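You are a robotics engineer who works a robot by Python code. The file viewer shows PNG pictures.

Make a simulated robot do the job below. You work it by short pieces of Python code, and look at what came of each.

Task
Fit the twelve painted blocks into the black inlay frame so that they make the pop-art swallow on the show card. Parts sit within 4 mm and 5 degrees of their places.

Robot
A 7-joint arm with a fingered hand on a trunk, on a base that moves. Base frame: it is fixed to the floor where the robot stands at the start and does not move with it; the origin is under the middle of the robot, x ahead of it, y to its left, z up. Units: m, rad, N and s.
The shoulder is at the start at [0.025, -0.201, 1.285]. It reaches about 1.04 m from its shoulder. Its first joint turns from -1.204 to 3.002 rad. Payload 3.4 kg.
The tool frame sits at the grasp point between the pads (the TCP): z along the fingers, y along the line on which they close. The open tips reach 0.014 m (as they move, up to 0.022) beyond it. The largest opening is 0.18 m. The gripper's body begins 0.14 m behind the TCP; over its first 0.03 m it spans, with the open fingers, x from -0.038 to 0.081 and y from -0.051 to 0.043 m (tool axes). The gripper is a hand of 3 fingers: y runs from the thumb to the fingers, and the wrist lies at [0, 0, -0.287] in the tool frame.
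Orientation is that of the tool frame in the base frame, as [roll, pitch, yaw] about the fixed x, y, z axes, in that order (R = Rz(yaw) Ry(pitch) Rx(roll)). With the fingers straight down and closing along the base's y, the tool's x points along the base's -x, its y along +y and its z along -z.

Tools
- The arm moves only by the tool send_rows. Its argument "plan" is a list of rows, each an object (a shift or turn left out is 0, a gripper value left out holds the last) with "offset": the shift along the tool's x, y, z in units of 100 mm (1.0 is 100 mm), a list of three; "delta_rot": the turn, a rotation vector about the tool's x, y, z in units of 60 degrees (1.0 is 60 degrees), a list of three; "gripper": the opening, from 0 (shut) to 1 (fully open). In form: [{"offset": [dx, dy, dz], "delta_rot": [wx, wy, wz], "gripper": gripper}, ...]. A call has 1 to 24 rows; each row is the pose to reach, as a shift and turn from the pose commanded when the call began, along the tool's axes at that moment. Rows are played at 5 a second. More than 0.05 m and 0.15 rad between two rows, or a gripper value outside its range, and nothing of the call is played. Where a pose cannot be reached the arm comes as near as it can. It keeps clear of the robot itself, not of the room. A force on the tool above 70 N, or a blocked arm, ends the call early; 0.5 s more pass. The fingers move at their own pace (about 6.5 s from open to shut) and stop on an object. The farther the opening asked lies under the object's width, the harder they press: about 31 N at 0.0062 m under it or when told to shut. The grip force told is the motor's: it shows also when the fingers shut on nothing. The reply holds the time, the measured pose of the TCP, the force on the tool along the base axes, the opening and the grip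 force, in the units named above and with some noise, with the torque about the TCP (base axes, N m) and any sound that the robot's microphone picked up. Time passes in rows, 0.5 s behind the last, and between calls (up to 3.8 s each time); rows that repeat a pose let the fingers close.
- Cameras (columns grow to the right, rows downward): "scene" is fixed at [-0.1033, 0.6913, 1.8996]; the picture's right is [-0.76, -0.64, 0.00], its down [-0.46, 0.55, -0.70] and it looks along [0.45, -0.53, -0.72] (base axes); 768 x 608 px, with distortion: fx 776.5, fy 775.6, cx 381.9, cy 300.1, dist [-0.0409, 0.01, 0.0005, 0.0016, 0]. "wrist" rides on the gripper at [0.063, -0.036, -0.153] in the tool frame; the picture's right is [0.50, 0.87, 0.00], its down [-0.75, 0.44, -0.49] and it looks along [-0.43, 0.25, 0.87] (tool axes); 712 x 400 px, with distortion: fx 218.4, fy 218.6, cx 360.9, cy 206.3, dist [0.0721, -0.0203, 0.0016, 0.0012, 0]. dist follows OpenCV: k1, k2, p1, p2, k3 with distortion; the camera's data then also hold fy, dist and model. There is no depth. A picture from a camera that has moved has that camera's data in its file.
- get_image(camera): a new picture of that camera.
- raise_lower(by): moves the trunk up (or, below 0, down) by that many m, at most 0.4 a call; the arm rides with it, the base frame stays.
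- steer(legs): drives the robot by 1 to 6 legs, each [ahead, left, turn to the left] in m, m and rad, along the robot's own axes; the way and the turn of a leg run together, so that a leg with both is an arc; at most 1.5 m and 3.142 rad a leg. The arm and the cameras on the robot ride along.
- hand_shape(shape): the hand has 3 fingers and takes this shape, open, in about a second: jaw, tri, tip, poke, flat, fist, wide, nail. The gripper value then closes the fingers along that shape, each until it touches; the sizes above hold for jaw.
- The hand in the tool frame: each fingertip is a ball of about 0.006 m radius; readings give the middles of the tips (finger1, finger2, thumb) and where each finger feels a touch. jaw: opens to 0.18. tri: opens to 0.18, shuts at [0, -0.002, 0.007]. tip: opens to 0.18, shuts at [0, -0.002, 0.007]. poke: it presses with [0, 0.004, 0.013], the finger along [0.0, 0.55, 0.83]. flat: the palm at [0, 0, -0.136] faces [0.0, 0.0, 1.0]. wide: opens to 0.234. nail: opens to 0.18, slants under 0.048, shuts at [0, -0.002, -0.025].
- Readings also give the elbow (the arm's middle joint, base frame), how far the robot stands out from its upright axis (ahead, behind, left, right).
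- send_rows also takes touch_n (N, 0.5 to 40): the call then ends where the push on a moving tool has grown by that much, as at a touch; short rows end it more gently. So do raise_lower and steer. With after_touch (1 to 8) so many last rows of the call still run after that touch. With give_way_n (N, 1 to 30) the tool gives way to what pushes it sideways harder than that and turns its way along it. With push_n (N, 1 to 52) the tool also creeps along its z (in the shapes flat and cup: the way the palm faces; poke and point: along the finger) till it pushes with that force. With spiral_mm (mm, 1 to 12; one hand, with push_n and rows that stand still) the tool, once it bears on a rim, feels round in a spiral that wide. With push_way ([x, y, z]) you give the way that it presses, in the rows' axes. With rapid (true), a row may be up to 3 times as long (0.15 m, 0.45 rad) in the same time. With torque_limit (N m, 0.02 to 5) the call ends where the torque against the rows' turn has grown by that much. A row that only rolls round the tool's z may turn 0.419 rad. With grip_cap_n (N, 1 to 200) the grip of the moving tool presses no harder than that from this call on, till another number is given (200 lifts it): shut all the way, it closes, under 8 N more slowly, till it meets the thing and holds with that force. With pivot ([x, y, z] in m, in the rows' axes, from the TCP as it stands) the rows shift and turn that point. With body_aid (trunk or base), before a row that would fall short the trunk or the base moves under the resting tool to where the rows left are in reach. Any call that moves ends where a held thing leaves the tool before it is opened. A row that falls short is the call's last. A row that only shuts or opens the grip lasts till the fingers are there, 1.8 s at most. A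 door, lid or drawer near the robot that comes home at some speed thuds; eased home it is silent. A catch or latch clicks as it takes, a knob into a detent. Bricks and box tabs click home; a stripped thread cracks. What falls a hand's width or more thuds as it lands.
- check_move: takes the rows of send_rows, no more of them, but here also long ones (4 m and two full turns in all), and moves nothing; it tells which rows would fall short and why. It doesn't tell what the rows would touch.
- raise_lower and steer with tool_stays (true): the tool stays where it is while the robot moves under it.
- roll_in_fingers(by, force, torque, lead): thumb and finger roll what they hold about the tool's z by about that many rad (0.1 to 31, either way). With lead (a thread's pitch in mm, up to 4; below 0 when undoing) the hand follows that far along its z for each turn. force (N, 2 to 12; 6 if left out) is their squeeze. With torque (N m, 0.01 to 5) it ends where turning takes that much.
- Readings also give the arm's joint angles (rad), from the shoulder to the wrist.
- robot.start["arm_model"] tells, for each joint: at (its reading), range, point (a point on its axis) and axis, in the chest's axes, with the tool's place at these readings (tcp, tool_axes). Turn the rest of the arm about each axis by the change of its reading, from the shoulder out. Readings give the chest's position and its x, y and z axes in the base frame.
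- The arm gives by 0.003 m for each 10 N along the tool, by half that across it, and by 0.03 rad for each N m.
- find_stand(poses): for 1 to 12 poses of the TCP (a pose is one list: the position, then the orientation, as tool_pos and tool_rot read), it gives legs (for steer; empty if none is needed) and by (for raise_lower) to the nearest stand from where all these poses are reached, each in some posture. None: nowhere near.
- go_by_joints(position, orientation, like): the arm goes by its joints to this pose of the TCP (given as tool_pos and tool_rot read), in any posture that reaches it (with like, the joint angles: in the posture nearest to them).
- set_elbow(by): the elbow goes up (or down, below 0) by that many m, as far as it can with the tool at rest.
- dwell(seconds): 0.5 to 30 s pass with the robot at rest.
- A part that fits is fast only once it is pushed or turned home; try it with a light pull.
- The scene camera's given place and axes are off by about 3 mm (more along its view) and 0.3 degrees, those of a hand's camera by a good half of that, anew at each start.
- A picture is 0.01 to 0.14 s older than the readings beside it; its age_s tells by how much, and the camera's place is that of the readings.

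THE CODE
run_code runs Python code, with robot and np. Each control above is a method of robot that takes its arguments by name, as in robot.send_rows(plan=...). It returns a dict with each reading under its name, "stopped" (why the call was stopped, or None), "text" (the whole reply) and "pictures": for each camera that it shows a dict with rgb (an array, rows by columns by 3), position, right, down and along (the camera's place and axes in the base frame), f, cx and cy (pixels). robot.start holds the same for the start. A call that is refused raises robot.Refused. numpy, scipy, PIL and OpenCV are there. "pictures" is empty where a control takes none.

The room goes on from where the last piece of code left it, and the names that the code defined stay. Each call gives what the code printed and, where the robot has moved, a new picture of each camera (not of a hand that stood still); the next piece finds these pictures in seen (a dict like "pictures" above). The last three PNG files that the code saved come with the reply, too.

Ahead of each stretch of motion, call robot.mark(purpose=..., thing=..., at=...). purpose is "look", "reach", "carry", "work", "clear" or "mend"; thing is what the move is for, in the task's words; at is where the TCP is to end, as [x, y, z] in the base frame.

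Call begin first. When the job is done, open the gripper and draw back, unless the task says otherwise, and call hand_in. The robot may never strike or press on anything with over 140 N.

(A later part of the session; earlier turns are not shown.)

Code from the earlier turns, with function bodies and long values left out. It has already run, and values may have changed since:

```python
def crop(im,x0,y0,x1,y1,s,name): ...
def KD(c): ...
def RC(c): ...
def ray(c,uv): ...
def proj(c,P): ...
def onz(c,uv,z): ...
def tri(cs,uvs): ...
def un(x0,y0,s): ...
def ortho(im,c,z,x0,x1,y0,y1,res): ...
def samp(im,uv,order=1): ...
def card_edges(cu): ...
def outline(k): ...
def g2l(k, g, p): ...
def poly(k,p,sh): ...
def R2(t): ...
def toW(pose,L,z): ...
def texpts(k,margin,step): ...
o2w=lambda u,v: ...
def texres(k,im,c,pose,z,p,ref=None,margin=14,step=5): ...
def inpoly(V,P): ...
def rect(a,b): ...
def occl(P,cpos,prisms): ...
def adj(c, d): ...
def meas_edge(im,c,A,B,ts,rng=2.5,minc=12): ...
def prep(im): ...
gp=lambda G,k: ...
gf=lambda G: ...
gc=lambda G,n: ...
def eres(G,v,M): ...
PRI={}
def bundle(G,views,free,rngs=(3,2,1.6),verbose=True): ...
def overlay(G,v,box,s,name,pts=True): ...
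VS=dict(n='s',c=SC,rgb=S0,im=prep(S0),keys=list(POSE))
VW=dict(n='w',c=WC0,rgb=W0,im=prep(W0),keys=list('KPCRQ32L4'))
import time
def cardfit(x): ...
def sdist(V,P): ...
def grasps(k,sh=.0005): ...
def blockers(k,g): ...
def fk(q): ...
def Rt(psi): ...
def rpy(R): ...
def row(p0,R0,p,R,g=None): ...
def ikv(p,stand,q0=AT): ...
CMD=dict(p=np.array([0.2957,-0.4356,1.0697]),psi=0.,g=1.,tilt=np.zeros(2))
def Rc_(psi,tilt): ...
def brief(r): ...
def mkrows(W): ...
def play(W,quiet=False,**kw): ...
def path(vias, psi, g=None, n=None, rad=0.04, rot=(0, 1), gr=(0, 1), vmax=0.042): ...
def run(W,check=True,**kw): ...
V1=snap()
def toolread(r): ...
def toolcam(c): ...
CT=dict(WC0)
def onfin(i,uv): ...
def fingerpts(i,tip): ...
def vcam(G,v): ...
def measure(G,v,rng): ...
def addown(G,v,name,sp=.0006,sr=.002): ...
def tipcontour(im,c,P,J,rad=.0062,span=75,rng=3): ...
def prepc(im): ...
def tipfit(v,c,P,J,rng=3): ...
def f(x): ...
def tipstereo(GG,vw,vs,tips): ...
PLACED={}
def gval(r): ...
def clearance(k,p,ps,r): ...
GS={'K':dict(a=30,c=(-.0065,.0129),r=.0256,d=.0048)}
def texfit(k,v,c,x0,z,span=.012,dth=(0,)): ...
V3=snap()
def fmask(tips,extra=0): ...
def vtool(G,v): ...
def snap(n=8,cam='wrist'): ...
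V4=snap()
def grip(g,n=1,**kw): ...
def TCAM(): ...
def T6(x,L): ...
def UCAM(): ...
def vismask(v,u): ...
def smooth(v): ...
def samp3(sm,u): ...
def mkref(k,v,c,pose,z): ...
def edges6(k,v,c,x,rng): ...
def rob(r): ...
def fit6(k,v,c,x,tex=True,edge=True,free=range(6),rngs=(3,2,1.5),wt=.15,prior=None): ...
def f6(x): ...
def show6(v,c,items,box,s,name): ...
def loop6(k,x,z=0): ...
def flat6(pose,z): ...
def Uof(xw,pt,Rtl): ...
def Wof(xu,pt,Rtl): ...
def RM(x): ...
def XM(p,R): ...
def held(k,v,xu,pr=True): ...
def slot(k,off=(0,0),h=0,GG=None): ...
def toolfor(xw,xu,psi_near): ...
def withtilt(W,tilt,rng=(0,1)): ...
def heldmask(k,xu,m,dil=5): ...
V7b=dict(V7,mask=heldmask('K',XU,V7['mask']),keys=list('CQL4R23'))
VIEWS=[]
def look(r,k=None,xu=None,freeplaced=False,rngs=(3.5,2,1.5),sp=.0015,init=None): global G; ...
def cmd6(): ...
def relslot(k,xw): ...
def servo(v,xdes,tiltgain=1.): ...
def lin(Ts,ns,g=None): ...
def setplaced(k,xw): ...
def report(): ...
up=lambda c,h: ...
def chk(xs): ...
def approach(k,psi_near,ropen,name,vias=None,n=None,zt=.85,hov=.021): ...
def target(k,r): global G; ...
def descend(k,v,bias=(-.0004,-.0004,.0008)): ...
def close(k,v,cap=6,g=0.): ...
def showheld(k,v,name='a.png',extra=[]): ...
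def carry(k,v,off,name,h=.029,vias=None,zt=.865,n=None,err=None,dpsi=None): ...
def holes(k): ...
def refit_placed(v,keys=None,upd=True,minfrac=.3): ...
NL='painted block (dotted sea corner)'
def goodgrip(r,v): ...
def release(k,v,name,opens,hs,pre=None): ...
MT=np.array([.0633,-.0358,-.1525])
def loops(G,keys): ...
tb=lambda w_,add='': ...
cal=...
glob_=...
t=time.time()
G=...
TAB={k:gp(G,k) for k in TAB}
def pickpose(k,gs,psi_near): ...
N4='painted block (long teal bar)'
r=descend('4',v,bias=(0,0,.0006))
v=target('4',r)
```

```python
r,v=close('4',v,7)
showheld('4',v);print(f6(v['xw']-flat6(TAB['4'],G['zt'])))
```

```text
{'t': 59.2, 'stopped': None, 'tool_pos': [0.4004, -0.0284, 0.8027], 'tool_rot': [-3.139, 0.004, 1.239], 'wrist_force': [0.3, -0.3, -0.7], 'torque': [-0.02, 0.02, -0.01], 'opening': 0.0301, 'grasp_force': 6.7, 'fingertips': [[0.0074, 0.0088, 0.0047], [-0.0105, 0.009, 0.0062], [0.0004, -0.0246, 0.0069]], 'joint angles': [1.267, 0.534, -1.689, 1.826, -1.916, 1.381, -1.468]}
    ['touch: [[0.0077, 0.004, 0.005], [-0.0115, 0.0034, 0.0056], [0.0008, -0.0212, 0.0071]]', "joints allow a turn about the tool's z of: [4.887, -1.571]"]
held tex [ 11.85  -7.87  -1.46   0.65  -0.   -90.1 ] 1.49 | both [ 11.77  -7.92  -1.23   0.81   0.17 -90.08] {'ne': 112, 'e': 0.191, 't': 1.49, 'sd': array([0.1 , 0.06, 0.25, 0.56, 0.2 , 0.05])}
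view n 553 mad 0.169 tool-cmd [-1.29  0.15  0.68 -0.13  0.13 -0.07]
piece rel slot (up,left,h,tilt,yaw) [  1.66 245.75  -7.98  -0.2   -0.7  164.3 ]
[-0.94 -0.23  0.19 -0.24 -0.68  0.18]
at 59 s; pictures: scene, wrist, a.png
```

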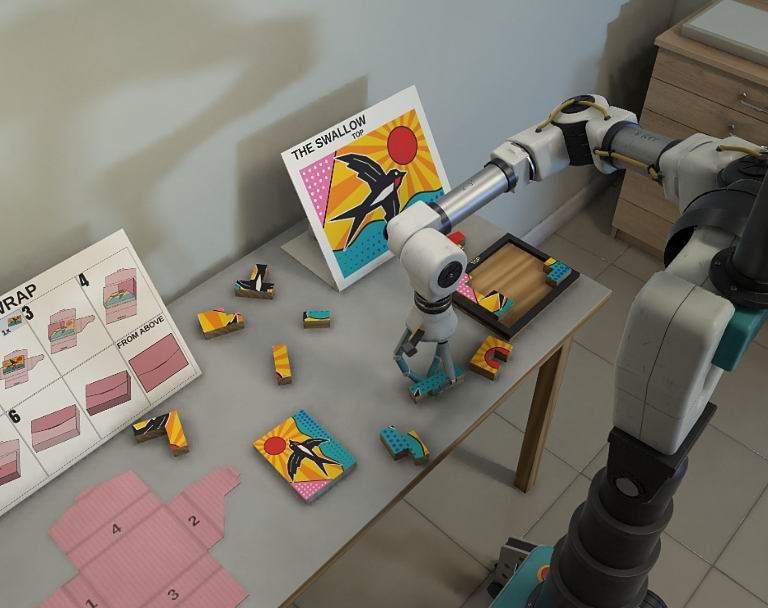

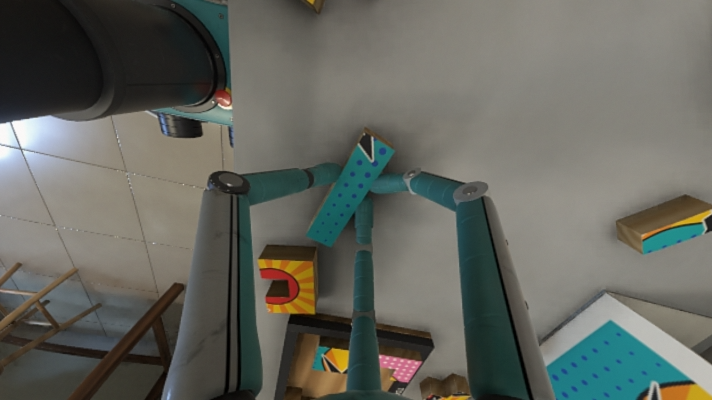

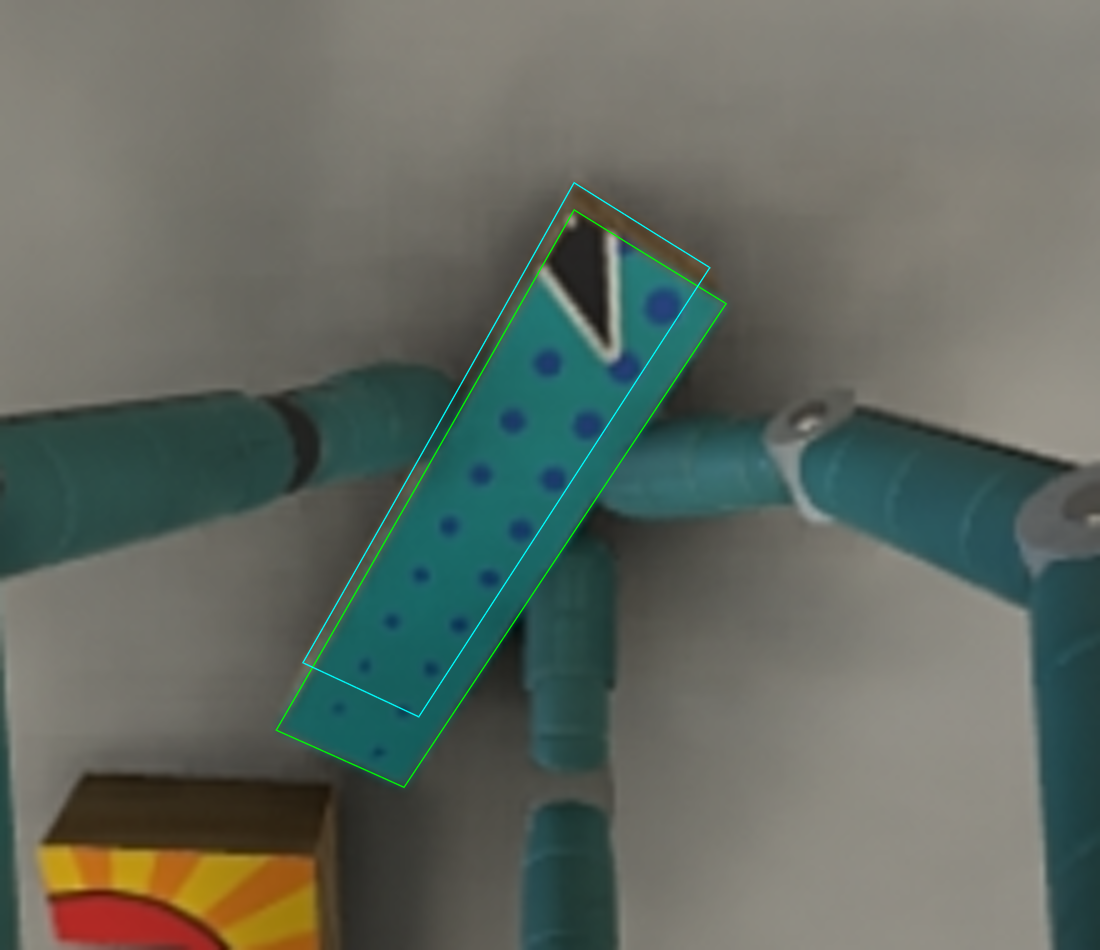

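```python
ERRF=np.array([-.0005,.0005,.0007])
r,v=carry('4',v,(-3,-3.5),N4,h=.029)
showheld('4',v,extra=holes('4'));refit_placed(v,'KQ',False)
```

```text
{'t': 62.5, 'stopped': None, 'tool_pos': [0.3805, -0.1464, 0.8643], 'tool_rot': [-3.139, -0.008, -0.05], 'wrist_force': [-1.1, -1.0, -0.5], 'torque': [0.01, 0.04, 0.0], 'opening': 0.0321, 'grasp_force': 6.2, 'fingertips': [[0.0091, 0.0063, 0.0051], [-0.012, 0.0085, 0.0051], [-0.0001, -0.0259, 0.0055]], 'joint angles': [1.25, 0.899, -1.534, 2.072, -1.876, 1.47, -0.337]}
    ['touch: [[0.0092, 0.0028, 0.0047], [-0.0124, 0.0027, 0.004], [-0.0001, -0.0221, 0.0059]]', "joints allow a turn about the tool's z of: [3.665, -2.618]"]
{'t': 65.6, 'stopped': None, 'tool_pos': [0.3584, -0.2991, 0.8392], 'tool_rot': [-3.126, -0.001, -1.631], 'wrist_force': [0.4, 0.2, -0.1], 'torque': [-0.05, 0.01, -0.02], 'opening': 0.0323, 'grasp_force': 7.3, 'fingertips': [[0.0091, 0.0063, 0.0051], [-0.012, 0.0085, 0.0051], [-0.0001, -0.0259, 0.0055]], 'joint angles': [1.08, 1.306, -1.44, 2.087, -1.885, 1.319, 0.874]}
    ['touch: [[0.0082, 0.0028, 0.0047], [-0.0119, 0.0037, 0.0054], [-0.0001, -0.0221, 0.0058]]', "joints allow a turn about the tool's z of: [2.094, -3.84]"]
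held tex [ 11.6   -9.17  -0.83   0.09   0.8  -89.9 ] 2.07 | both [ 11.55  -9.2   -0.68   0.19   0.89 -89.88] {'ne': 131, 'e': 0.116, 't': 2.07, 'sd': array([0.08, 0.05, 0.2 , 0.47, 0.15, 0.04])}
view n 640 mad 0.124 tool-cmd [-0.71  0.27  0.42 -0.29  0.02 -0.07]
piece rel slot (up,left,h,tilt,yaw) [-1.91 -3.98 29.23 -1.01 -0.61  0.12]
   K [ 0.69  0.82 -0.08] sd [0.01 0.02 0.04] t 2.69 vis 0.67
   Q hidden 0.26
at 66 s; pictures: scene, wrist, a.png
```

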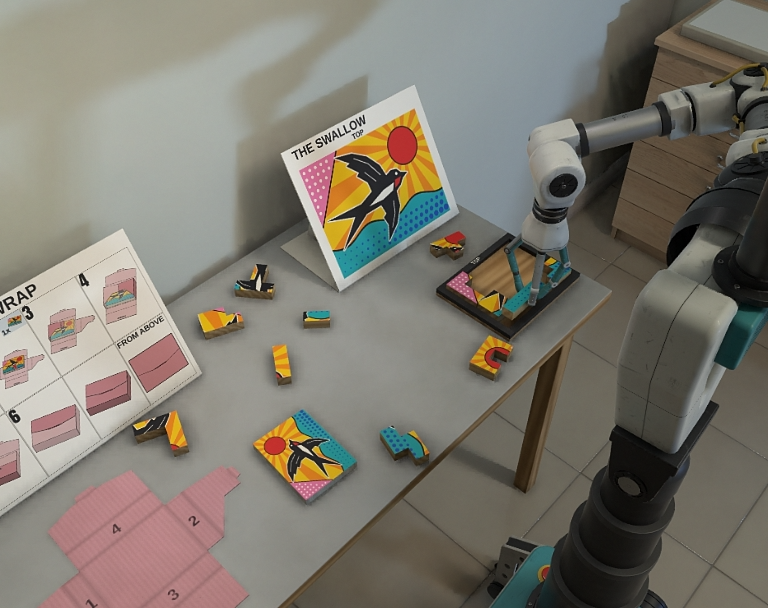

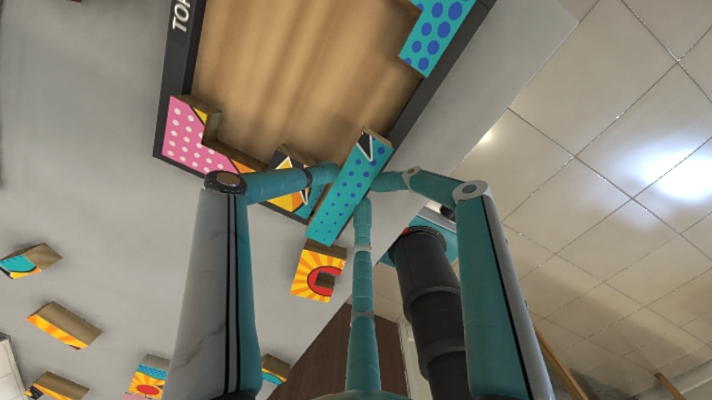

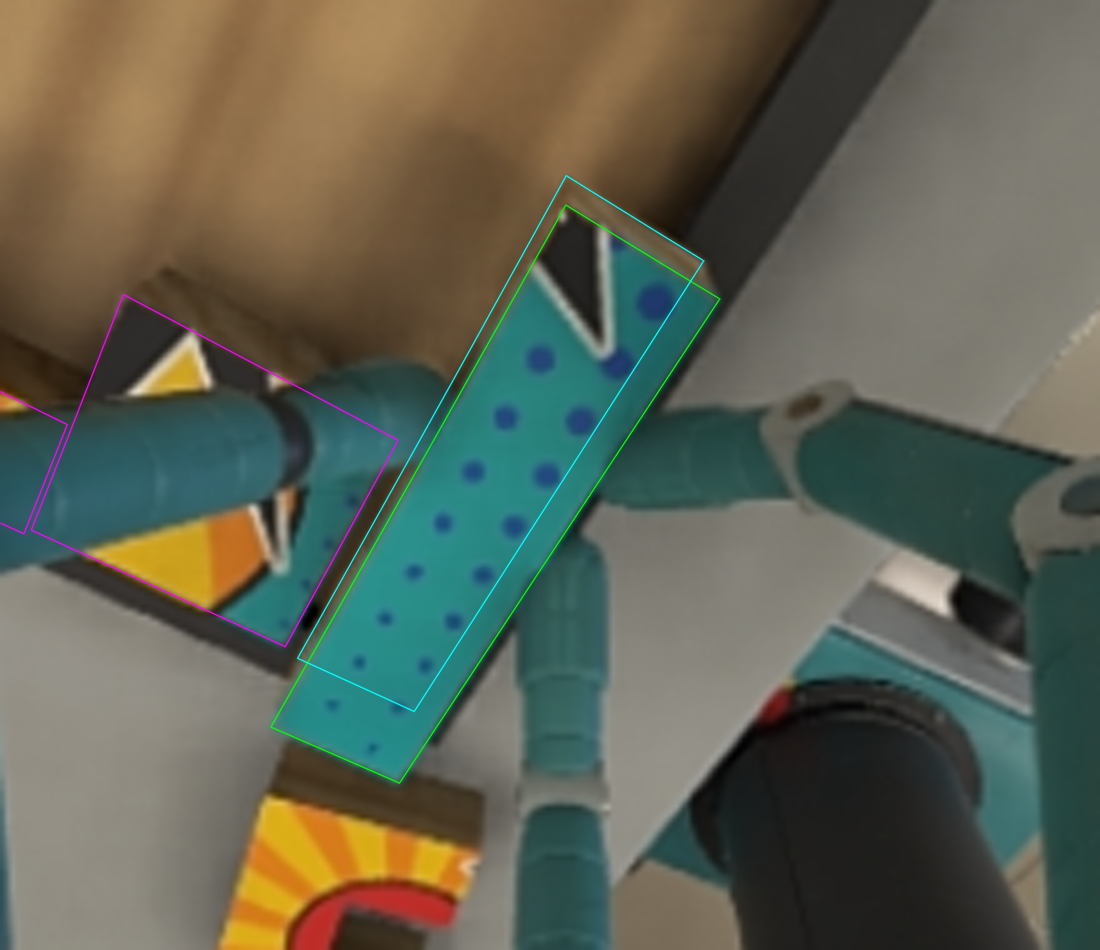

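```python
r=run(lin([servo(v,slot('4',(-1.2,-3),.021),.8),servo(v,slot('4',(.3,-2.5),.013),.8)],[2,3]),touch_n=3)
v=look(r,'4',v['xu']);showheld('4',v,extra=holes('4'));refit_placed(v,'KQL',False)
```

```text
{'t': 67.0, 'stopped': None, 'tool_pos': [0.361, -0.2952, 0.8235], 'tool_rot': [-3.135, 0.018, -1.631], 'wrist_force': [-0.2, -0.4, -0.2], 'torque': [0.02, 0.01, 0.03], 'opening': 0.0323, 'grasp_force': 7.1, 'fingertips': [[0.0091, 0.0063, 0.0051], [-0.012, 0.0085, 0.0051], [-0.0001, -0.0259, 0.0055]], 'joint angles': [1.094, 1.293, -1.496, 2.053, -1.881, 1.267, 0.859]}
    ['touch: [[0.0085, 0.003, 0.0054], [-0.0125, 0.0034, 0.0047], [0.0003, -0.0225, 0.0056]]', "joints allow a turn about the tool's z of: [2.094, -3.84]"]
held tex [ 11.65  -9.15  -0.93   0.01   0.73 -89.91] 2.07 | both [ 11.56  -9.2   -0.71   0.12   0.88 -89.89] {'ne': 136, 'e': 0.135, 't': 2.07, 'sd': array([0.08, 0.05, 0.21, 0.47, 0.16, 0.04])}
view n 674 mad 0.129 tool-cmd [-0.84  0.79  1.1  -0.02 -0.07  0.05]
piece rel slot (up,left,h,tilt,yaw) [ 0.11 -1.95 13.7   0.07 -0.28  0.11]
   K [ 0.68  0.82 -0.09] sd [0.01 0.02 0.05] t 2.69 vis 0.63
   Q [ 0.56 -0.82 -0.35] sd [0.01 0.02 0.05] t 3.65 vis 0.32
   L [-0.48 -0.77  0.01] sd [0.04 0.03 0.14] t 3.24 vis 0.41
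at 67 s; pictures: scene, wrist, a.png
```

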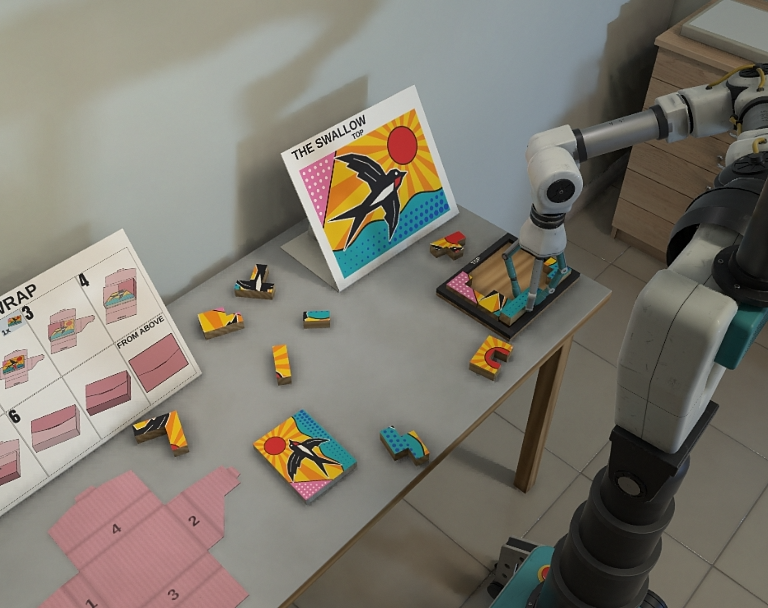

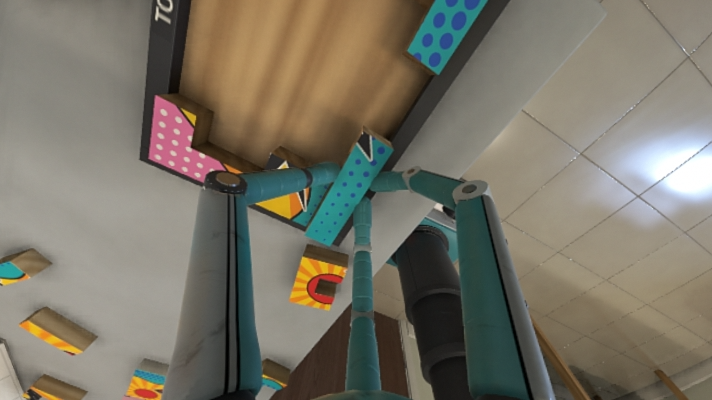

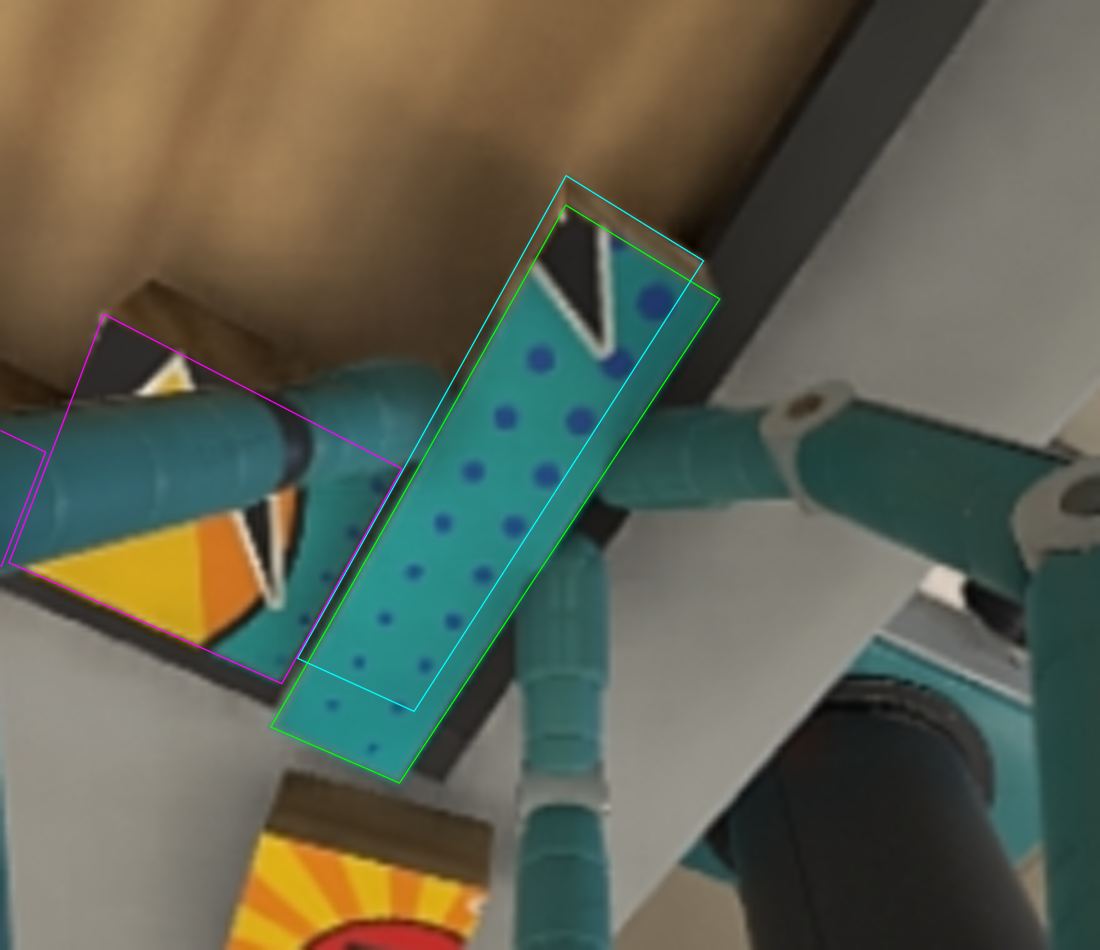

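```python
r=run(lin([servo(v,slot('4',(.6,-1.9),.0112),.5),servo(v,slot('4',(.6,-1.8),.0025),.5)],[1,3]),touch_n=3)
v=look(r,'4',v['xu'])
if not r['stopped'] and relslot('4',v['xw'])[2]<.005:
    r=run(lin([servo(v,slot('4',(-1.0,.9),.001),.5),servo(v,slot('4',(-1.4,1.3),.0),.5)],[2,1]))
    v=look(r,'4',v['xu'])
showheld('4',v,extra=holes('4'))
```

```text
{'t': 68.3, 'stopped': None, 'tool_pos': [0.3602, -0.2944, 0.8119], 'tool_rot': [-3.141, 0.016, -1.629], 'wrist_force': [0.2, 1.2, -0.3], 'torque': [0.03, -0.01, -0.01], 'opening': 0.0323, 'grasp_force': 7.2, 'fingertips': [[0.0091, 0.0063, 0.0051], [-0.0118, 0.0069, 0.0049], [-0.0001, -0.0259, 0.0055]], 'joint angles': [1.079, 1.274, -1.503, 2.03, -1.895, 1.257, 0.86]}
    ['touch: [[0.0087, 0.0033, 0.0055], [-0.0121, 0.0021, 0.0047], [0.0003, -0.0221, 0.0053]]', "joints allow a turn about the tool's z of: [2.094, -3.84]"]
held tex [ 11.66  -9.16  -0.9    0.05   0.75 -89.92] 2.06 | both [ 11.57  -9.2   -0.7    0.02   0.88 -89.9 ] {'ne': 128, 'e': 0.108, 't': 2.06, 'sd': array([0.08, 0.05, 0.21, 0.47, 0.16, 0.04])}
view n 672 mad 0.126 tool-cmd [-0.64  1.33  0.42 -0.21  0.21  0.18]
piece rel slot (up,left,h,tilt,yaw) [ 0.73 -1.22  1.75 -0.16  0.03  0.12]
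{'t': 69.3, 'stopped': None, 'tool_pos': [0.3601, -0.2932, 0.8101], 'tool_rot': [-3.136, 0.017, -1.639], 'wrist_force': [0.7, -1.3, 2.1], 'torque': [-0.05, 0.04, 0.02], 'opening': 0.033, 'grasp_force': 7.0, 'fingertips': [[0.0091, 0.0063, 0.0051], [-0.0118, 0.0069, 0.0049], [-0.0001, -0.0259, 0.0055]], 'joint angles': [1.073, 1.276, -1.501, 2.037, -1.901, 1.25, 0.873]}
    ['touch: [[0.009, 0.0035, 0.0071], [-0.0125, 0.0032, 0.0066], [-0.0002, -0.0222, 0.0067]]', "joints allow a turn about the tool's z of: [2.094, -3.84]"]
held tex [ 11.74  -9.55  -1.07   0.75   0.97 -89.63] 2.23 | both [ 11.63  -9.6   -0.78   0.7    1.16 -89.59] {'ne': 99, 'e': 0.115, 't': 2.23, 'sd': array([0.09, 0.05, 0.22, 0.47, 0.17, 0.04])}
view n 666 mad 0.139 tool-cmd [ 0.2   0.68  1.86 -0.05 -0.07 -0.13]
piece rel slot (up,left,h,tilt,yaw) [-0.05  0.7   1.43 -0.18  0.44  0.01]
at 69 s; pictures: scene, wrist, a.png
```

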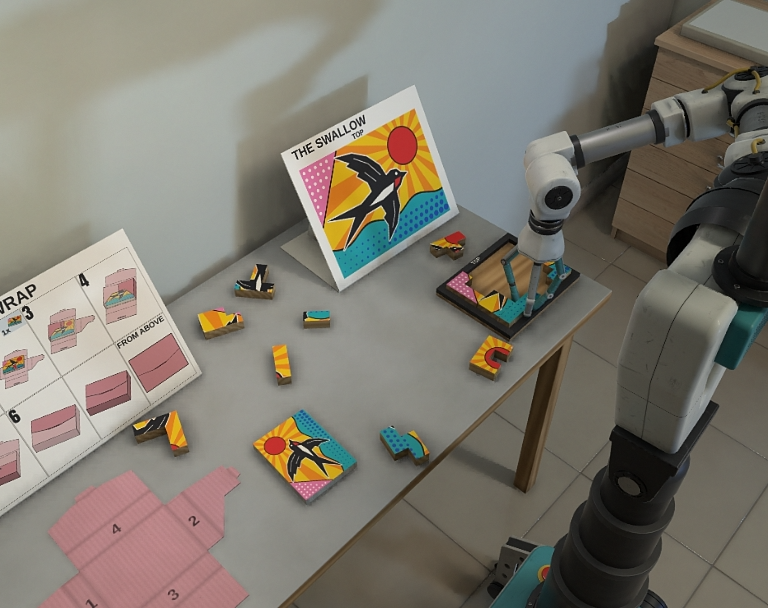

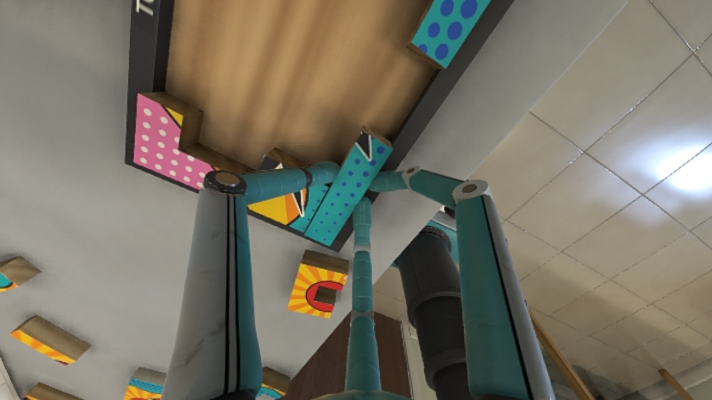

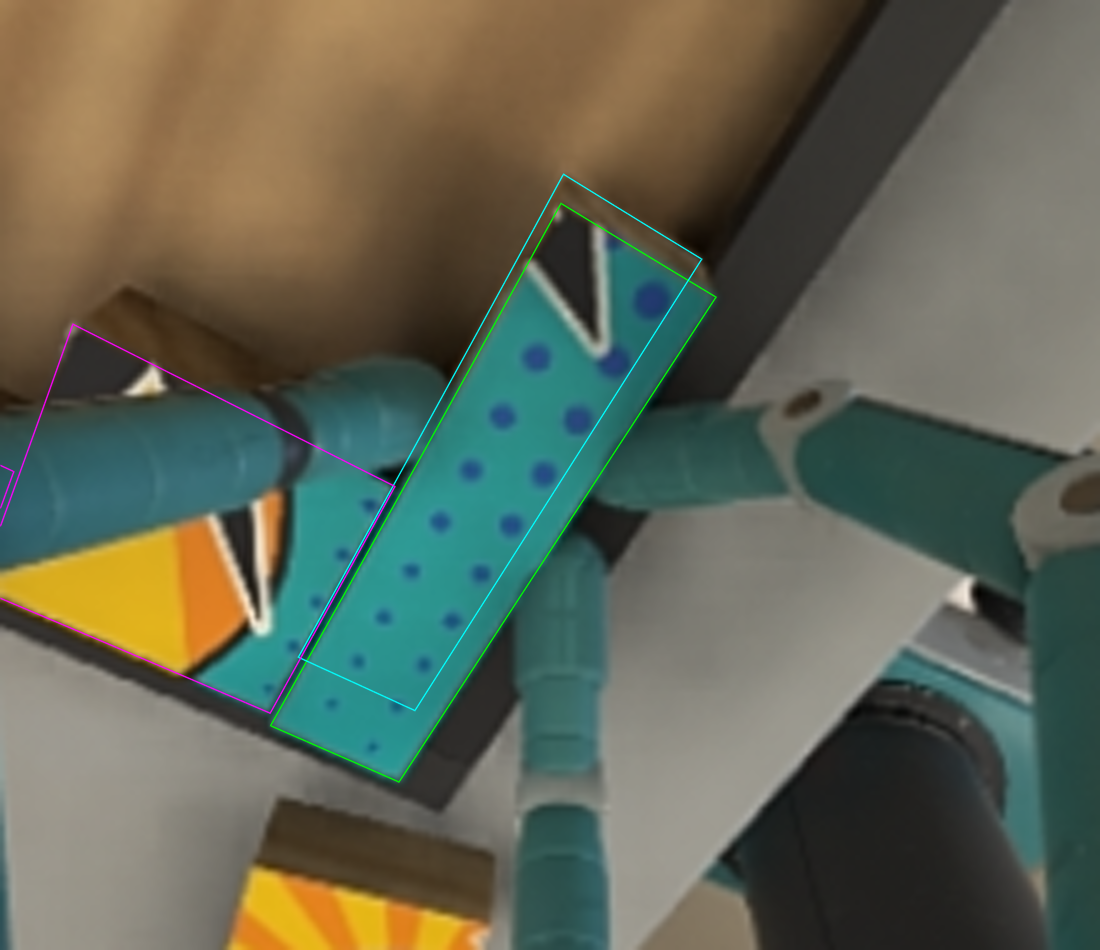

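```python
r,v=release('4',v,N4,[.039,.045,.050],[0,.002,.004,.009,.016,.024],pre=cmd6()+[-.0005,0,.0012,0,0,0])
print(r['text'])
```

```text
{'t': 71.6, 'stopped': None, 'tool_pos': [0.3593, -0.2922, 0.836], 'tool_rot': [-3.138, 0.02, -1.639], 'wrist_force': [0.2, 0.0, -0.2], 'torque': [-0.02, 0.01, -0.03], 'opening': 0.0497, 'grasp_force': 0.1, 'fingertips': [[0.0268, 0.016, 0.0066], [-0.0272, 0.0159, 0.0079], [-0.0003, -0.0318, 0.0065]], 'joint angles': [1.1, 1.297, -1.475, 2.072, -1.868, 1.295, 0.873]}
    ["joints allow a turn about the tool's z of: [2.094, -3.84]"]
view n 824 mad 0.117 tool-cmd [-0.28  1.48  0.16 -0.01  0.03 -0.04]
   K [ 0.68  0.81 -0.08] sd [0.01 0.01 0.04] t 2.87 vis 0.69
   Q [ 0.57 -0.85 -0.3 ] sd [0.01 0.02 0.04] t 4.72 vis 0.33
   L [-0.37 -0.8   0.12] sd [0.05 0.04 0.15] t 3.06 vis 0.37
   4 [-0.71  0.27  0.22] sd [0.03 0.02 0.04] t 2.15 vis 1.0
t: 71.6
tool_pos: [0.3593, -0.2922, 0.836]
tool_rot: [-3.138, 0.02, -1.639]
wrist_force: [0.2, 0.0, -0.2]
torque: [-0.02, 0.01, -0.03]
opening: 0.0497
grasp_force: 0.1
shape: jaw
fingertips: [[0.0268, 0.016, 0.0066], [-0.0272, 0.0159, 0.0079], [-0.0003, -0.0318, 0.0065]]
joint angles: [1.1, 1.297, -1.475, 2.072, -1.868, 1.295, 0.873]
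elbow: [0.1447, -0.5627, 1.2255]
joints allow a turn about the tool's z of: [2.094, -3.84]
trunk travel left (down, up): [-0.392, 0.151]
robot x, y, heading: [-0.0011, -0.0001, 0.002]
stands out: [0.459, 0.255, 0.238, 0.643]
chest position: [0.0082, -0.0068, 1.2864]
chest axes: [[0.9998, 0.0001, -0.0192], [0.0, 1.0, 0.0054], [0.0192, -0.0054, 0.9998]]
at 72 s; pictures: scene, wrist
```

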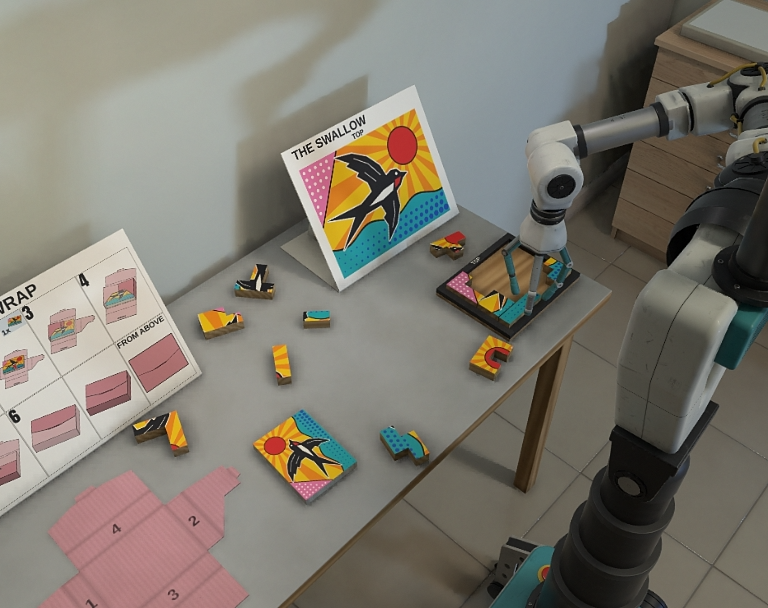

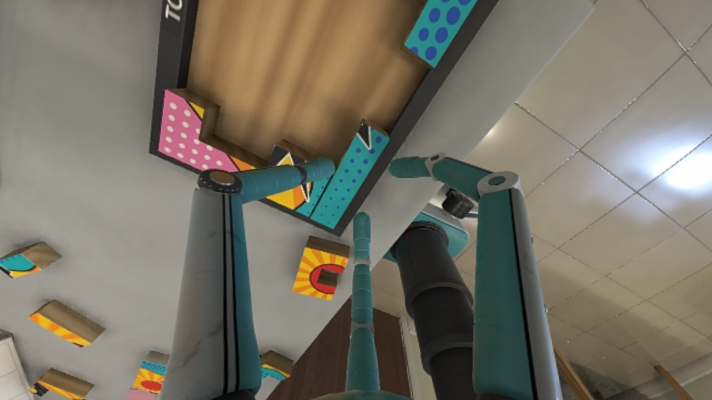

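```python
GS['P']=dict(a=30,c=(-.0078,.0052),r=.0372,d=.0038)
NP='painted block (rays with the wing tip)'
p,ps=pickpose('P',GS['P'],124)
robot.mark(purpose='reach',thing=NP,at=p.tolist())
r=run(withtilt(path([CMD['p']+[.01,.008,.035],CMD['p']+[.06,.045,.055]],CMD['psi']+.1,gval(.04),n=5),[0,0]))
b0=np.array(r['robot x, y, heading']);r0=r
r=robot.steer(legs=[[.12,.135,.2]]);brief(r);b1=np.array(r['robot x, y, heading']);print(b0,b1)
CMD['p'][:2]=b1[:2]+R2(b1[2]-b0[2])@(CMD['p'][:2]-b0[:2]);CMD['psi']+=b1[2]-b0[2];print(CMD)
def cmdprobe(tips):
    o=[]
    for i in range(6):
        d=np.random.uniform(-.002,.002,3);c=robot.check_move(plan=[{'offset':(d/.1).tolist()}]);R=Rc_(CMD['psi'],CMD['tilt'])
        o.append(np.array(c['fingertips at the last pose, as now bent (base frame)'])-(CMD['p']+(np.array(tips)+d)@R.T))
    return np.mean(o,0)
print(cmdprobe(r['fingertips']));v=look(r)
```

```text
{'t': 73.1, 'stopped': None, 'tool_pos': [0.4201, -0.2486, 0.8897], 'tool_rot': [3.137, 0.004, -1.538], 'wrist_force': [-0.4, -0.5, -0.2], 'torque': [-0.02, 0.02, -0.01], 'opening': 0.0666, 'grasp_force': 0.1, 'fingertips': [[0.0346, 0.0201, 0.0073], [-0.0345, 0.0198, 0.0071], [0.0001, -0.0397, 0.0066]], 'joint angles': [1.211, 1.114, -1.398, 1.97, -1.789, 1.485, 0.82]}
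    ["joints allow a turn about the tool's z of: [2.094, -3.84]"]
{'t': 75.2, 'stopped': None, 'tool_pos': [0.567, -0.0139, 0.8909], 'tool_rot': [3.139, 0.001, -1.334], 'wrist_force': [-0.3, 0.0, 0.0], 'torque': [-0.06, -0.02, -0.01], 'opening': 0.0667, 'grasp_force': 0.2, 'fingertips': [[0.0346, 0.0201, 0.0073], [-0.0345, 0.0198, 0.0071], [0.0001, -0.0397, 0.0066]], 'joint angles': [1.211, 1.112, -1.398, 1.97, -1.789, 1.485, 0.819]}
[-0.0011 -0.0001  0.002 ] [0.1065 0.1436 0.202 ]
{'p': array([ 0.5684, -0.0162,  0.8902]), 'psi': np.float64(1.8049732648997887), 'g': np.float64(0.3711111111111111), 'tilt': array([0., 0.])}
[[-0.0017  0.003   0.0002]
 [-0.0019  0.0018 -0.    ]
 [-0.0017  0.0026 -0.0007]]
view n 708 mad 0.135 tool-cmd [-1.98  3.12  0.31 -0.03  0.24  0.  ]
at 75 s; pictures: scene, wrist
```

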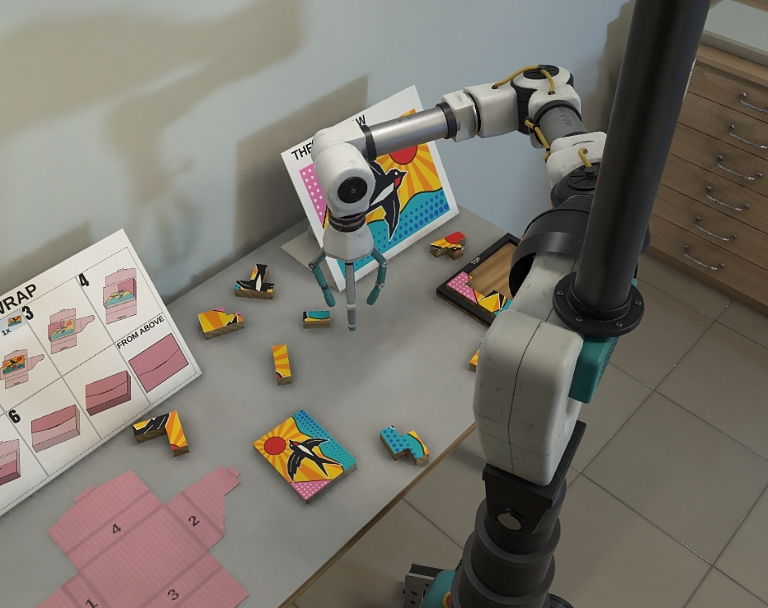

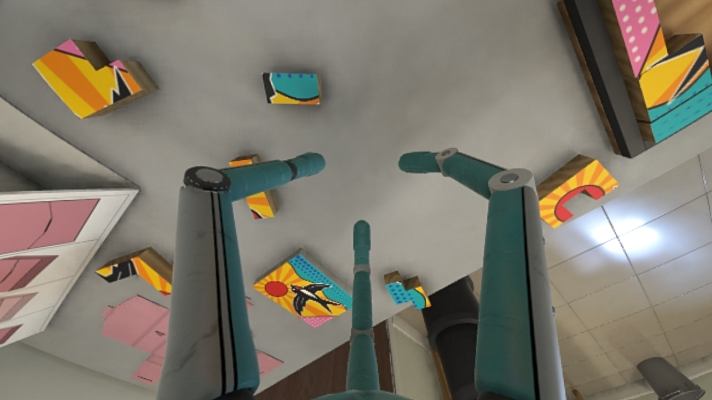

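```python
CMD['p']+=[-.0018,.0025,0]
def approach(k,psi_near,ropen,name,vias=None,n=None,zt=.852,hov=.021):
    p,ps=pickpose(k,GS[k],psi_near);print(p,np.degrees(ps),clearance(k,p,ps,ropen))
    robot.mark(purpose='reach',thing=name,at=p.tolist());h=p+[0,0,hov];d=h-CMD['p'];d[2]=0;d/=np.linalg.norm(d)
    vi=([np.r_[CMD['p'][:2],zt]+d*.015] if CMD['p'][2]<zt else [])+(vias or [])+[np.r_[h[:2],zt]-d*.006,h]
    return run(withtilt(path(vi,ps,gval(ropen),n=n,rad=.05,gr=(0.1,.8),vmax=.036),[0,0]))
r=approach('P',124,.0435,NP)
v=target('P',r)
r=descend('P',v,bias=(0,0,.0006));v=target('P',r)
overlay(G,v,(0,0,712,400),2.4,'a.png')
```

```text
[0.8086 0.1182 0.8049] 123.96547690539516 {'P': array([5.1, 8.3, 5.1]), 'F': array([403.4, 426.7, 476. ])}
{'t': 78.1, 'stopped': None, 'tool_pos': [0.8095, 0.1164, 0.8261], 'tool_rot': [3.14, 0.001, -0.977], 'wrist_force': [-0.4, -0.6, 0.2], 'torque': [-0.03, 0.03, 0.01], 'opening': 0.0719, 'grasp_force': 0.1, 'fingertips': [[0.0362, 0.0211, 0.0067], [-0.0372, 0.022, 0.0075], [0.0004, -0.0421, 0.0069]], 'joint angles': [1.274, 0.433, -1.389, 0.84, -1.817, 1.415, 0.009]}
    ["joints allow a turn about the tool's z of: [2.967, -2.967]"]
view n 578 mad 0.144 tool-cmd [ 0.48 -1.05  0.55 -0.03  0.13 -0.06]
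piece moved [0.03 0.13 0.   0.   0.   0.14] {'ne': 204, 'e': 0.097, 't': 0, 'sd': array([0.06, 0.07, 0.  , 0.  , 0.  , 0.15])}
tool-goal [ 0.47 -1.2  21.55 -0.03  0.13 -0.21]
{'t': 79.7, 'stopped': None, 'tool_pos': [0.8075, 0.1185, 0.8047], 'tool_rot': [3.141, 0.003, -0.97], 'wrist_force': [-0.3, 0.4, -0.2], 'torque': [-0.02, 0.02, 0.02], 'opening': 0.0719, 'grasp_force': 0.1, 'fingertips': [[0.0362, 0.0211, 0.0067], [-0.0372, 0.022, 0.0075], [0.0004, -0.0421, 0.0069]], 'joint angles': [1.248, 0.412, -1.393, 0.799, -1.822, 1.381, -0.016]}
    ["joints allow a turn about the tool's z of: [2.967, -2.967]"]
view n 613 mad 0.137 tool-cmd [0.03 0.04 0.42 0.01 0.24 0.21]
piece moved [ 0.05  0.08  0.    0.    0.   -0.09] {'ne': 230, 'e': 0.126, 't': 0, 'sd': array([0.06, 0.06, 0.  , 0.  , 0.  , 0.12])}
tool-goal [-0.51  1.03 -0.73  0.01  0.24  0.36]
at 80 s; pictures: scene, wrist, a.png
```

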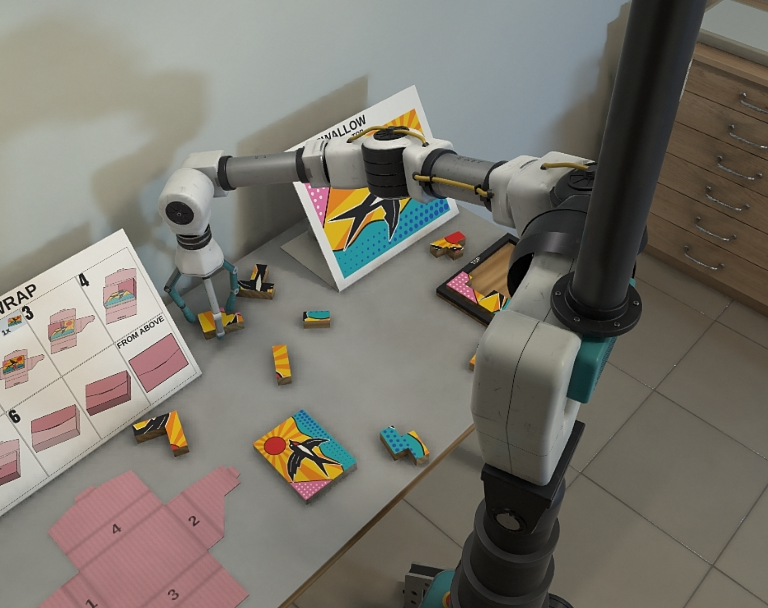

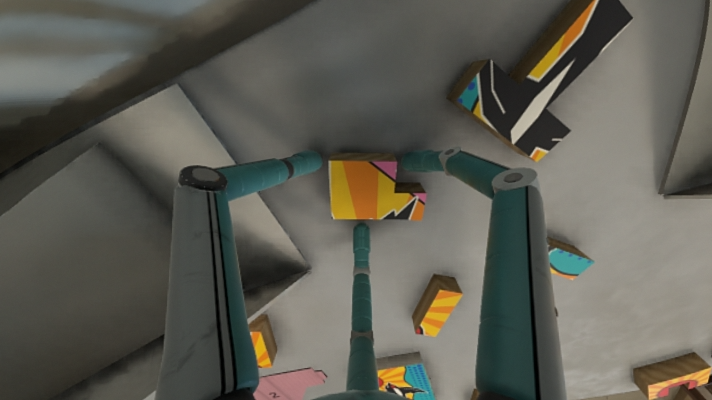

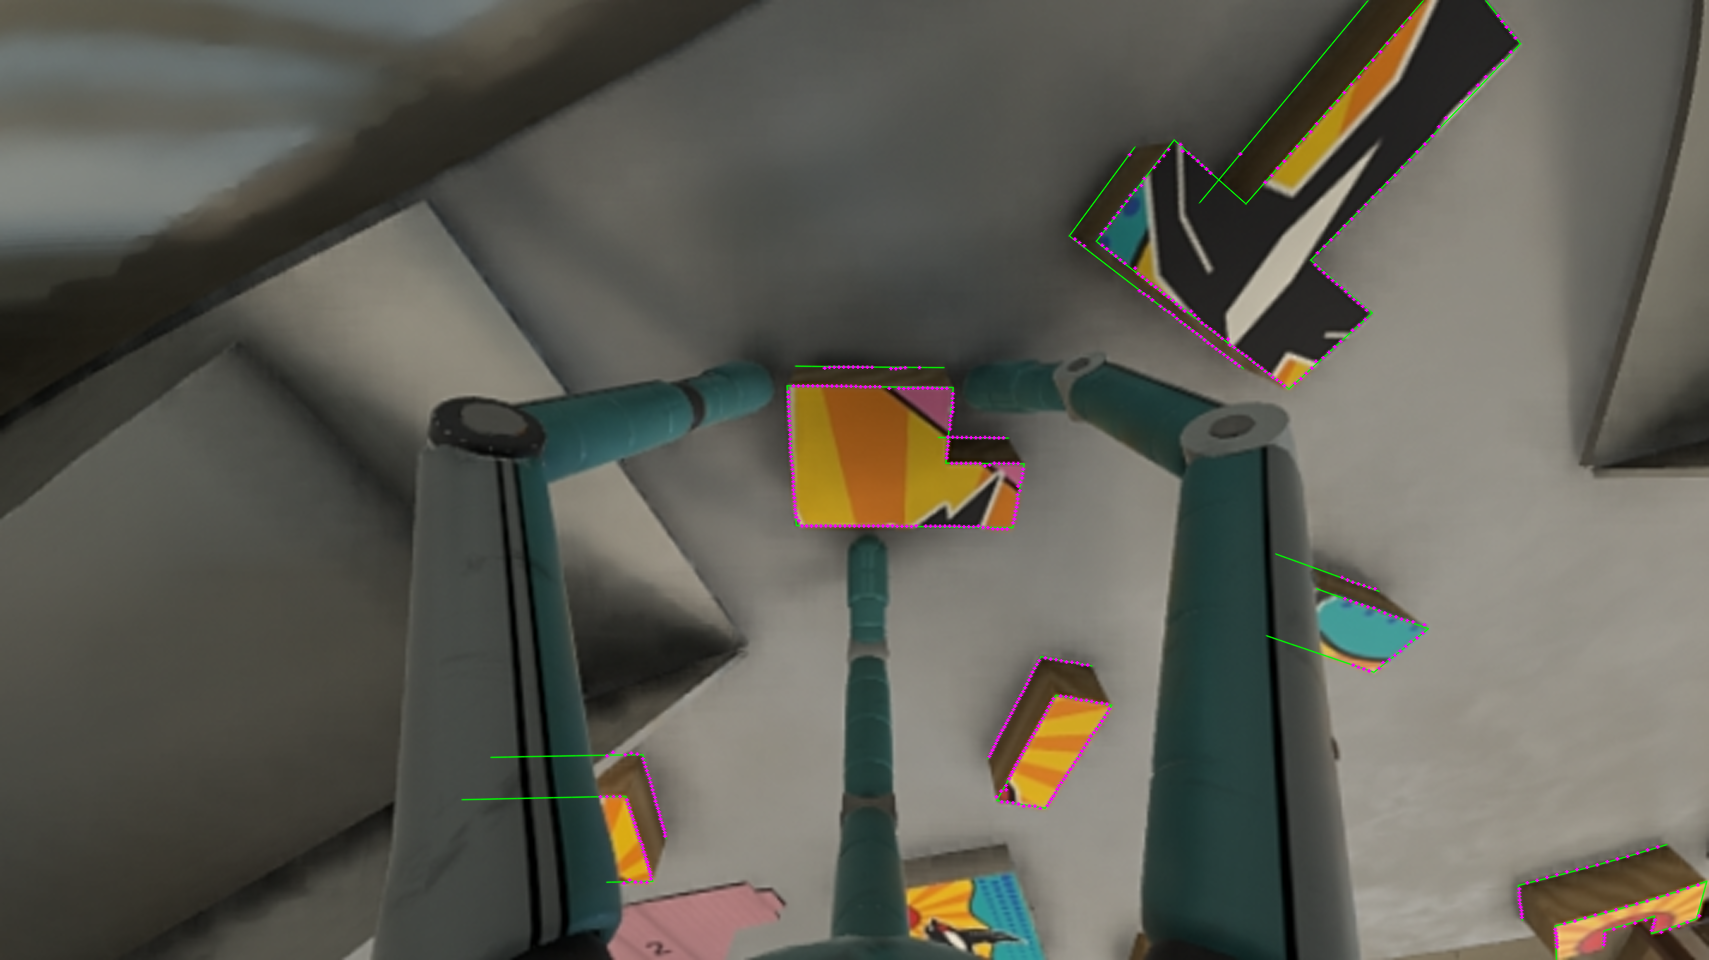

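```python
r,v=close('P',v)
if goodgrip(r,v):
    r,v=carry('P',v,(2,-3),NP,h=.031,vias=[[.62,-.05,.865]],err=np.array([0,0,.0007]))
    refit_placed(v,'KQ4',False)
showheld('P',v,extra=holes('P'))
```

```text
{'t': 81.1, 'stopped': None, 'tool_pos': [0.8075, 0.118, 0.8051], 'tool_rot': [3.139, 0.006, -0.98], 'wrist_force': [-0.4, -0.6, 0.4], 'torque': [-0.01, -0.01, 0.01], 'opening': 0.0538, 'grasp_force': 6.5, 'fingertips': [[0.0289, 0.018, 0.0071], [-0.0272, 0.0163, 0.0069], [0.0003, -0.0317, 0.0064]], 'joint angles': [1.248, 0.414, -1.393, 0.799, -1.822, 1.382, -0.009]}
    ['touch: [[0.0279, 0.0143, 0.0075], [-0.023, 0.0132, 0.0072], [0.0017, -0.0282, 0.0065]]', "joints allow a turn about the tool's z of: [2.967, -2.967]"]
held tex [ -1.77  10.06  -2.86  -0.39   0.06 118.92] 1.03 | both [ -1.77  10.08  -2.85  -0.46   0.06 118.91] {'ne': 166, 'e': 0.144, 't': 1.03, 'sd': array([0.04, 0.04, 0.13, 0.17, 0.11, 0.04])}
view n 445 mad 0.143 tool-cmd [-0.47  0.56  0.21  0.03  0.28  0.09]
piece rel slot (up,left,h,tilt,yaw) [ 306.27  422.39   -7.99    0.25   -0.12 -113.7 ]
{'t': 86.4, 'stopped': None, 'tool_pos': [0.4621, -0.2904, 0.8422], 'tool_rot': [3.139, 0.006, 1.005], 'wrist_force': [-0.6, 1.0, 0.3], 'torque': [0.03, 0.04, 0.01], 'opening': 0.0537, 'grasp_force': 5.9, 'fingertips': [[0.0311, 0.0191, 0.0072], [-0.0272, 0.0163, 0.0069], [-0.0003, -0.033, 0.0069]], 'joint angles': [1.086, 1.819, -1.604, 1.99, -1.693, 1.047, -2.171]}
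    ['touch: [[0.0292, 0.0151, 0.0075], [-0.0228, 0.0141, 0.0073], [0.0015, -0.0289, 0.0069]]', "joints allow a turn about the tool's z of: [5.061, -0.698]"]
held tex [ -1.96  10.02  -3.55  -0.11  -0.37 119.56] 2.84 | both [ -2.    10.    -3.43  -0.26  -0.3  119.54] {'ne': 215, 'e': 0.148, 't': 2.84, 'sd': array([0.03, 0.04, 0.12, 0.16, 0.09, 0.04])}
view n 779 mad 0.159 tool-cmd [ 0.17  0.11 -0.19 -0.02  0.29 -0.01]
piece rel slot (up,left,h,tilt,yaw) [ 2.19 -2.65 29.48 -0.45  0.28  0.62]
   K [ 0.77  0.78 -0.03] sd [0.01 0.01 0.03] t 3.09 vis 0.86
   Q [ 0.59 -0.86 -0.27] sd [0.01 0.01 0.04] t 3.86 vis 0.79
   4 [-0.61  0.2   0.21] sd [0.03 0.03 0.05] t 5.14 vis 0.6
at 86 s; pictures: scene, wrist, a.png
```

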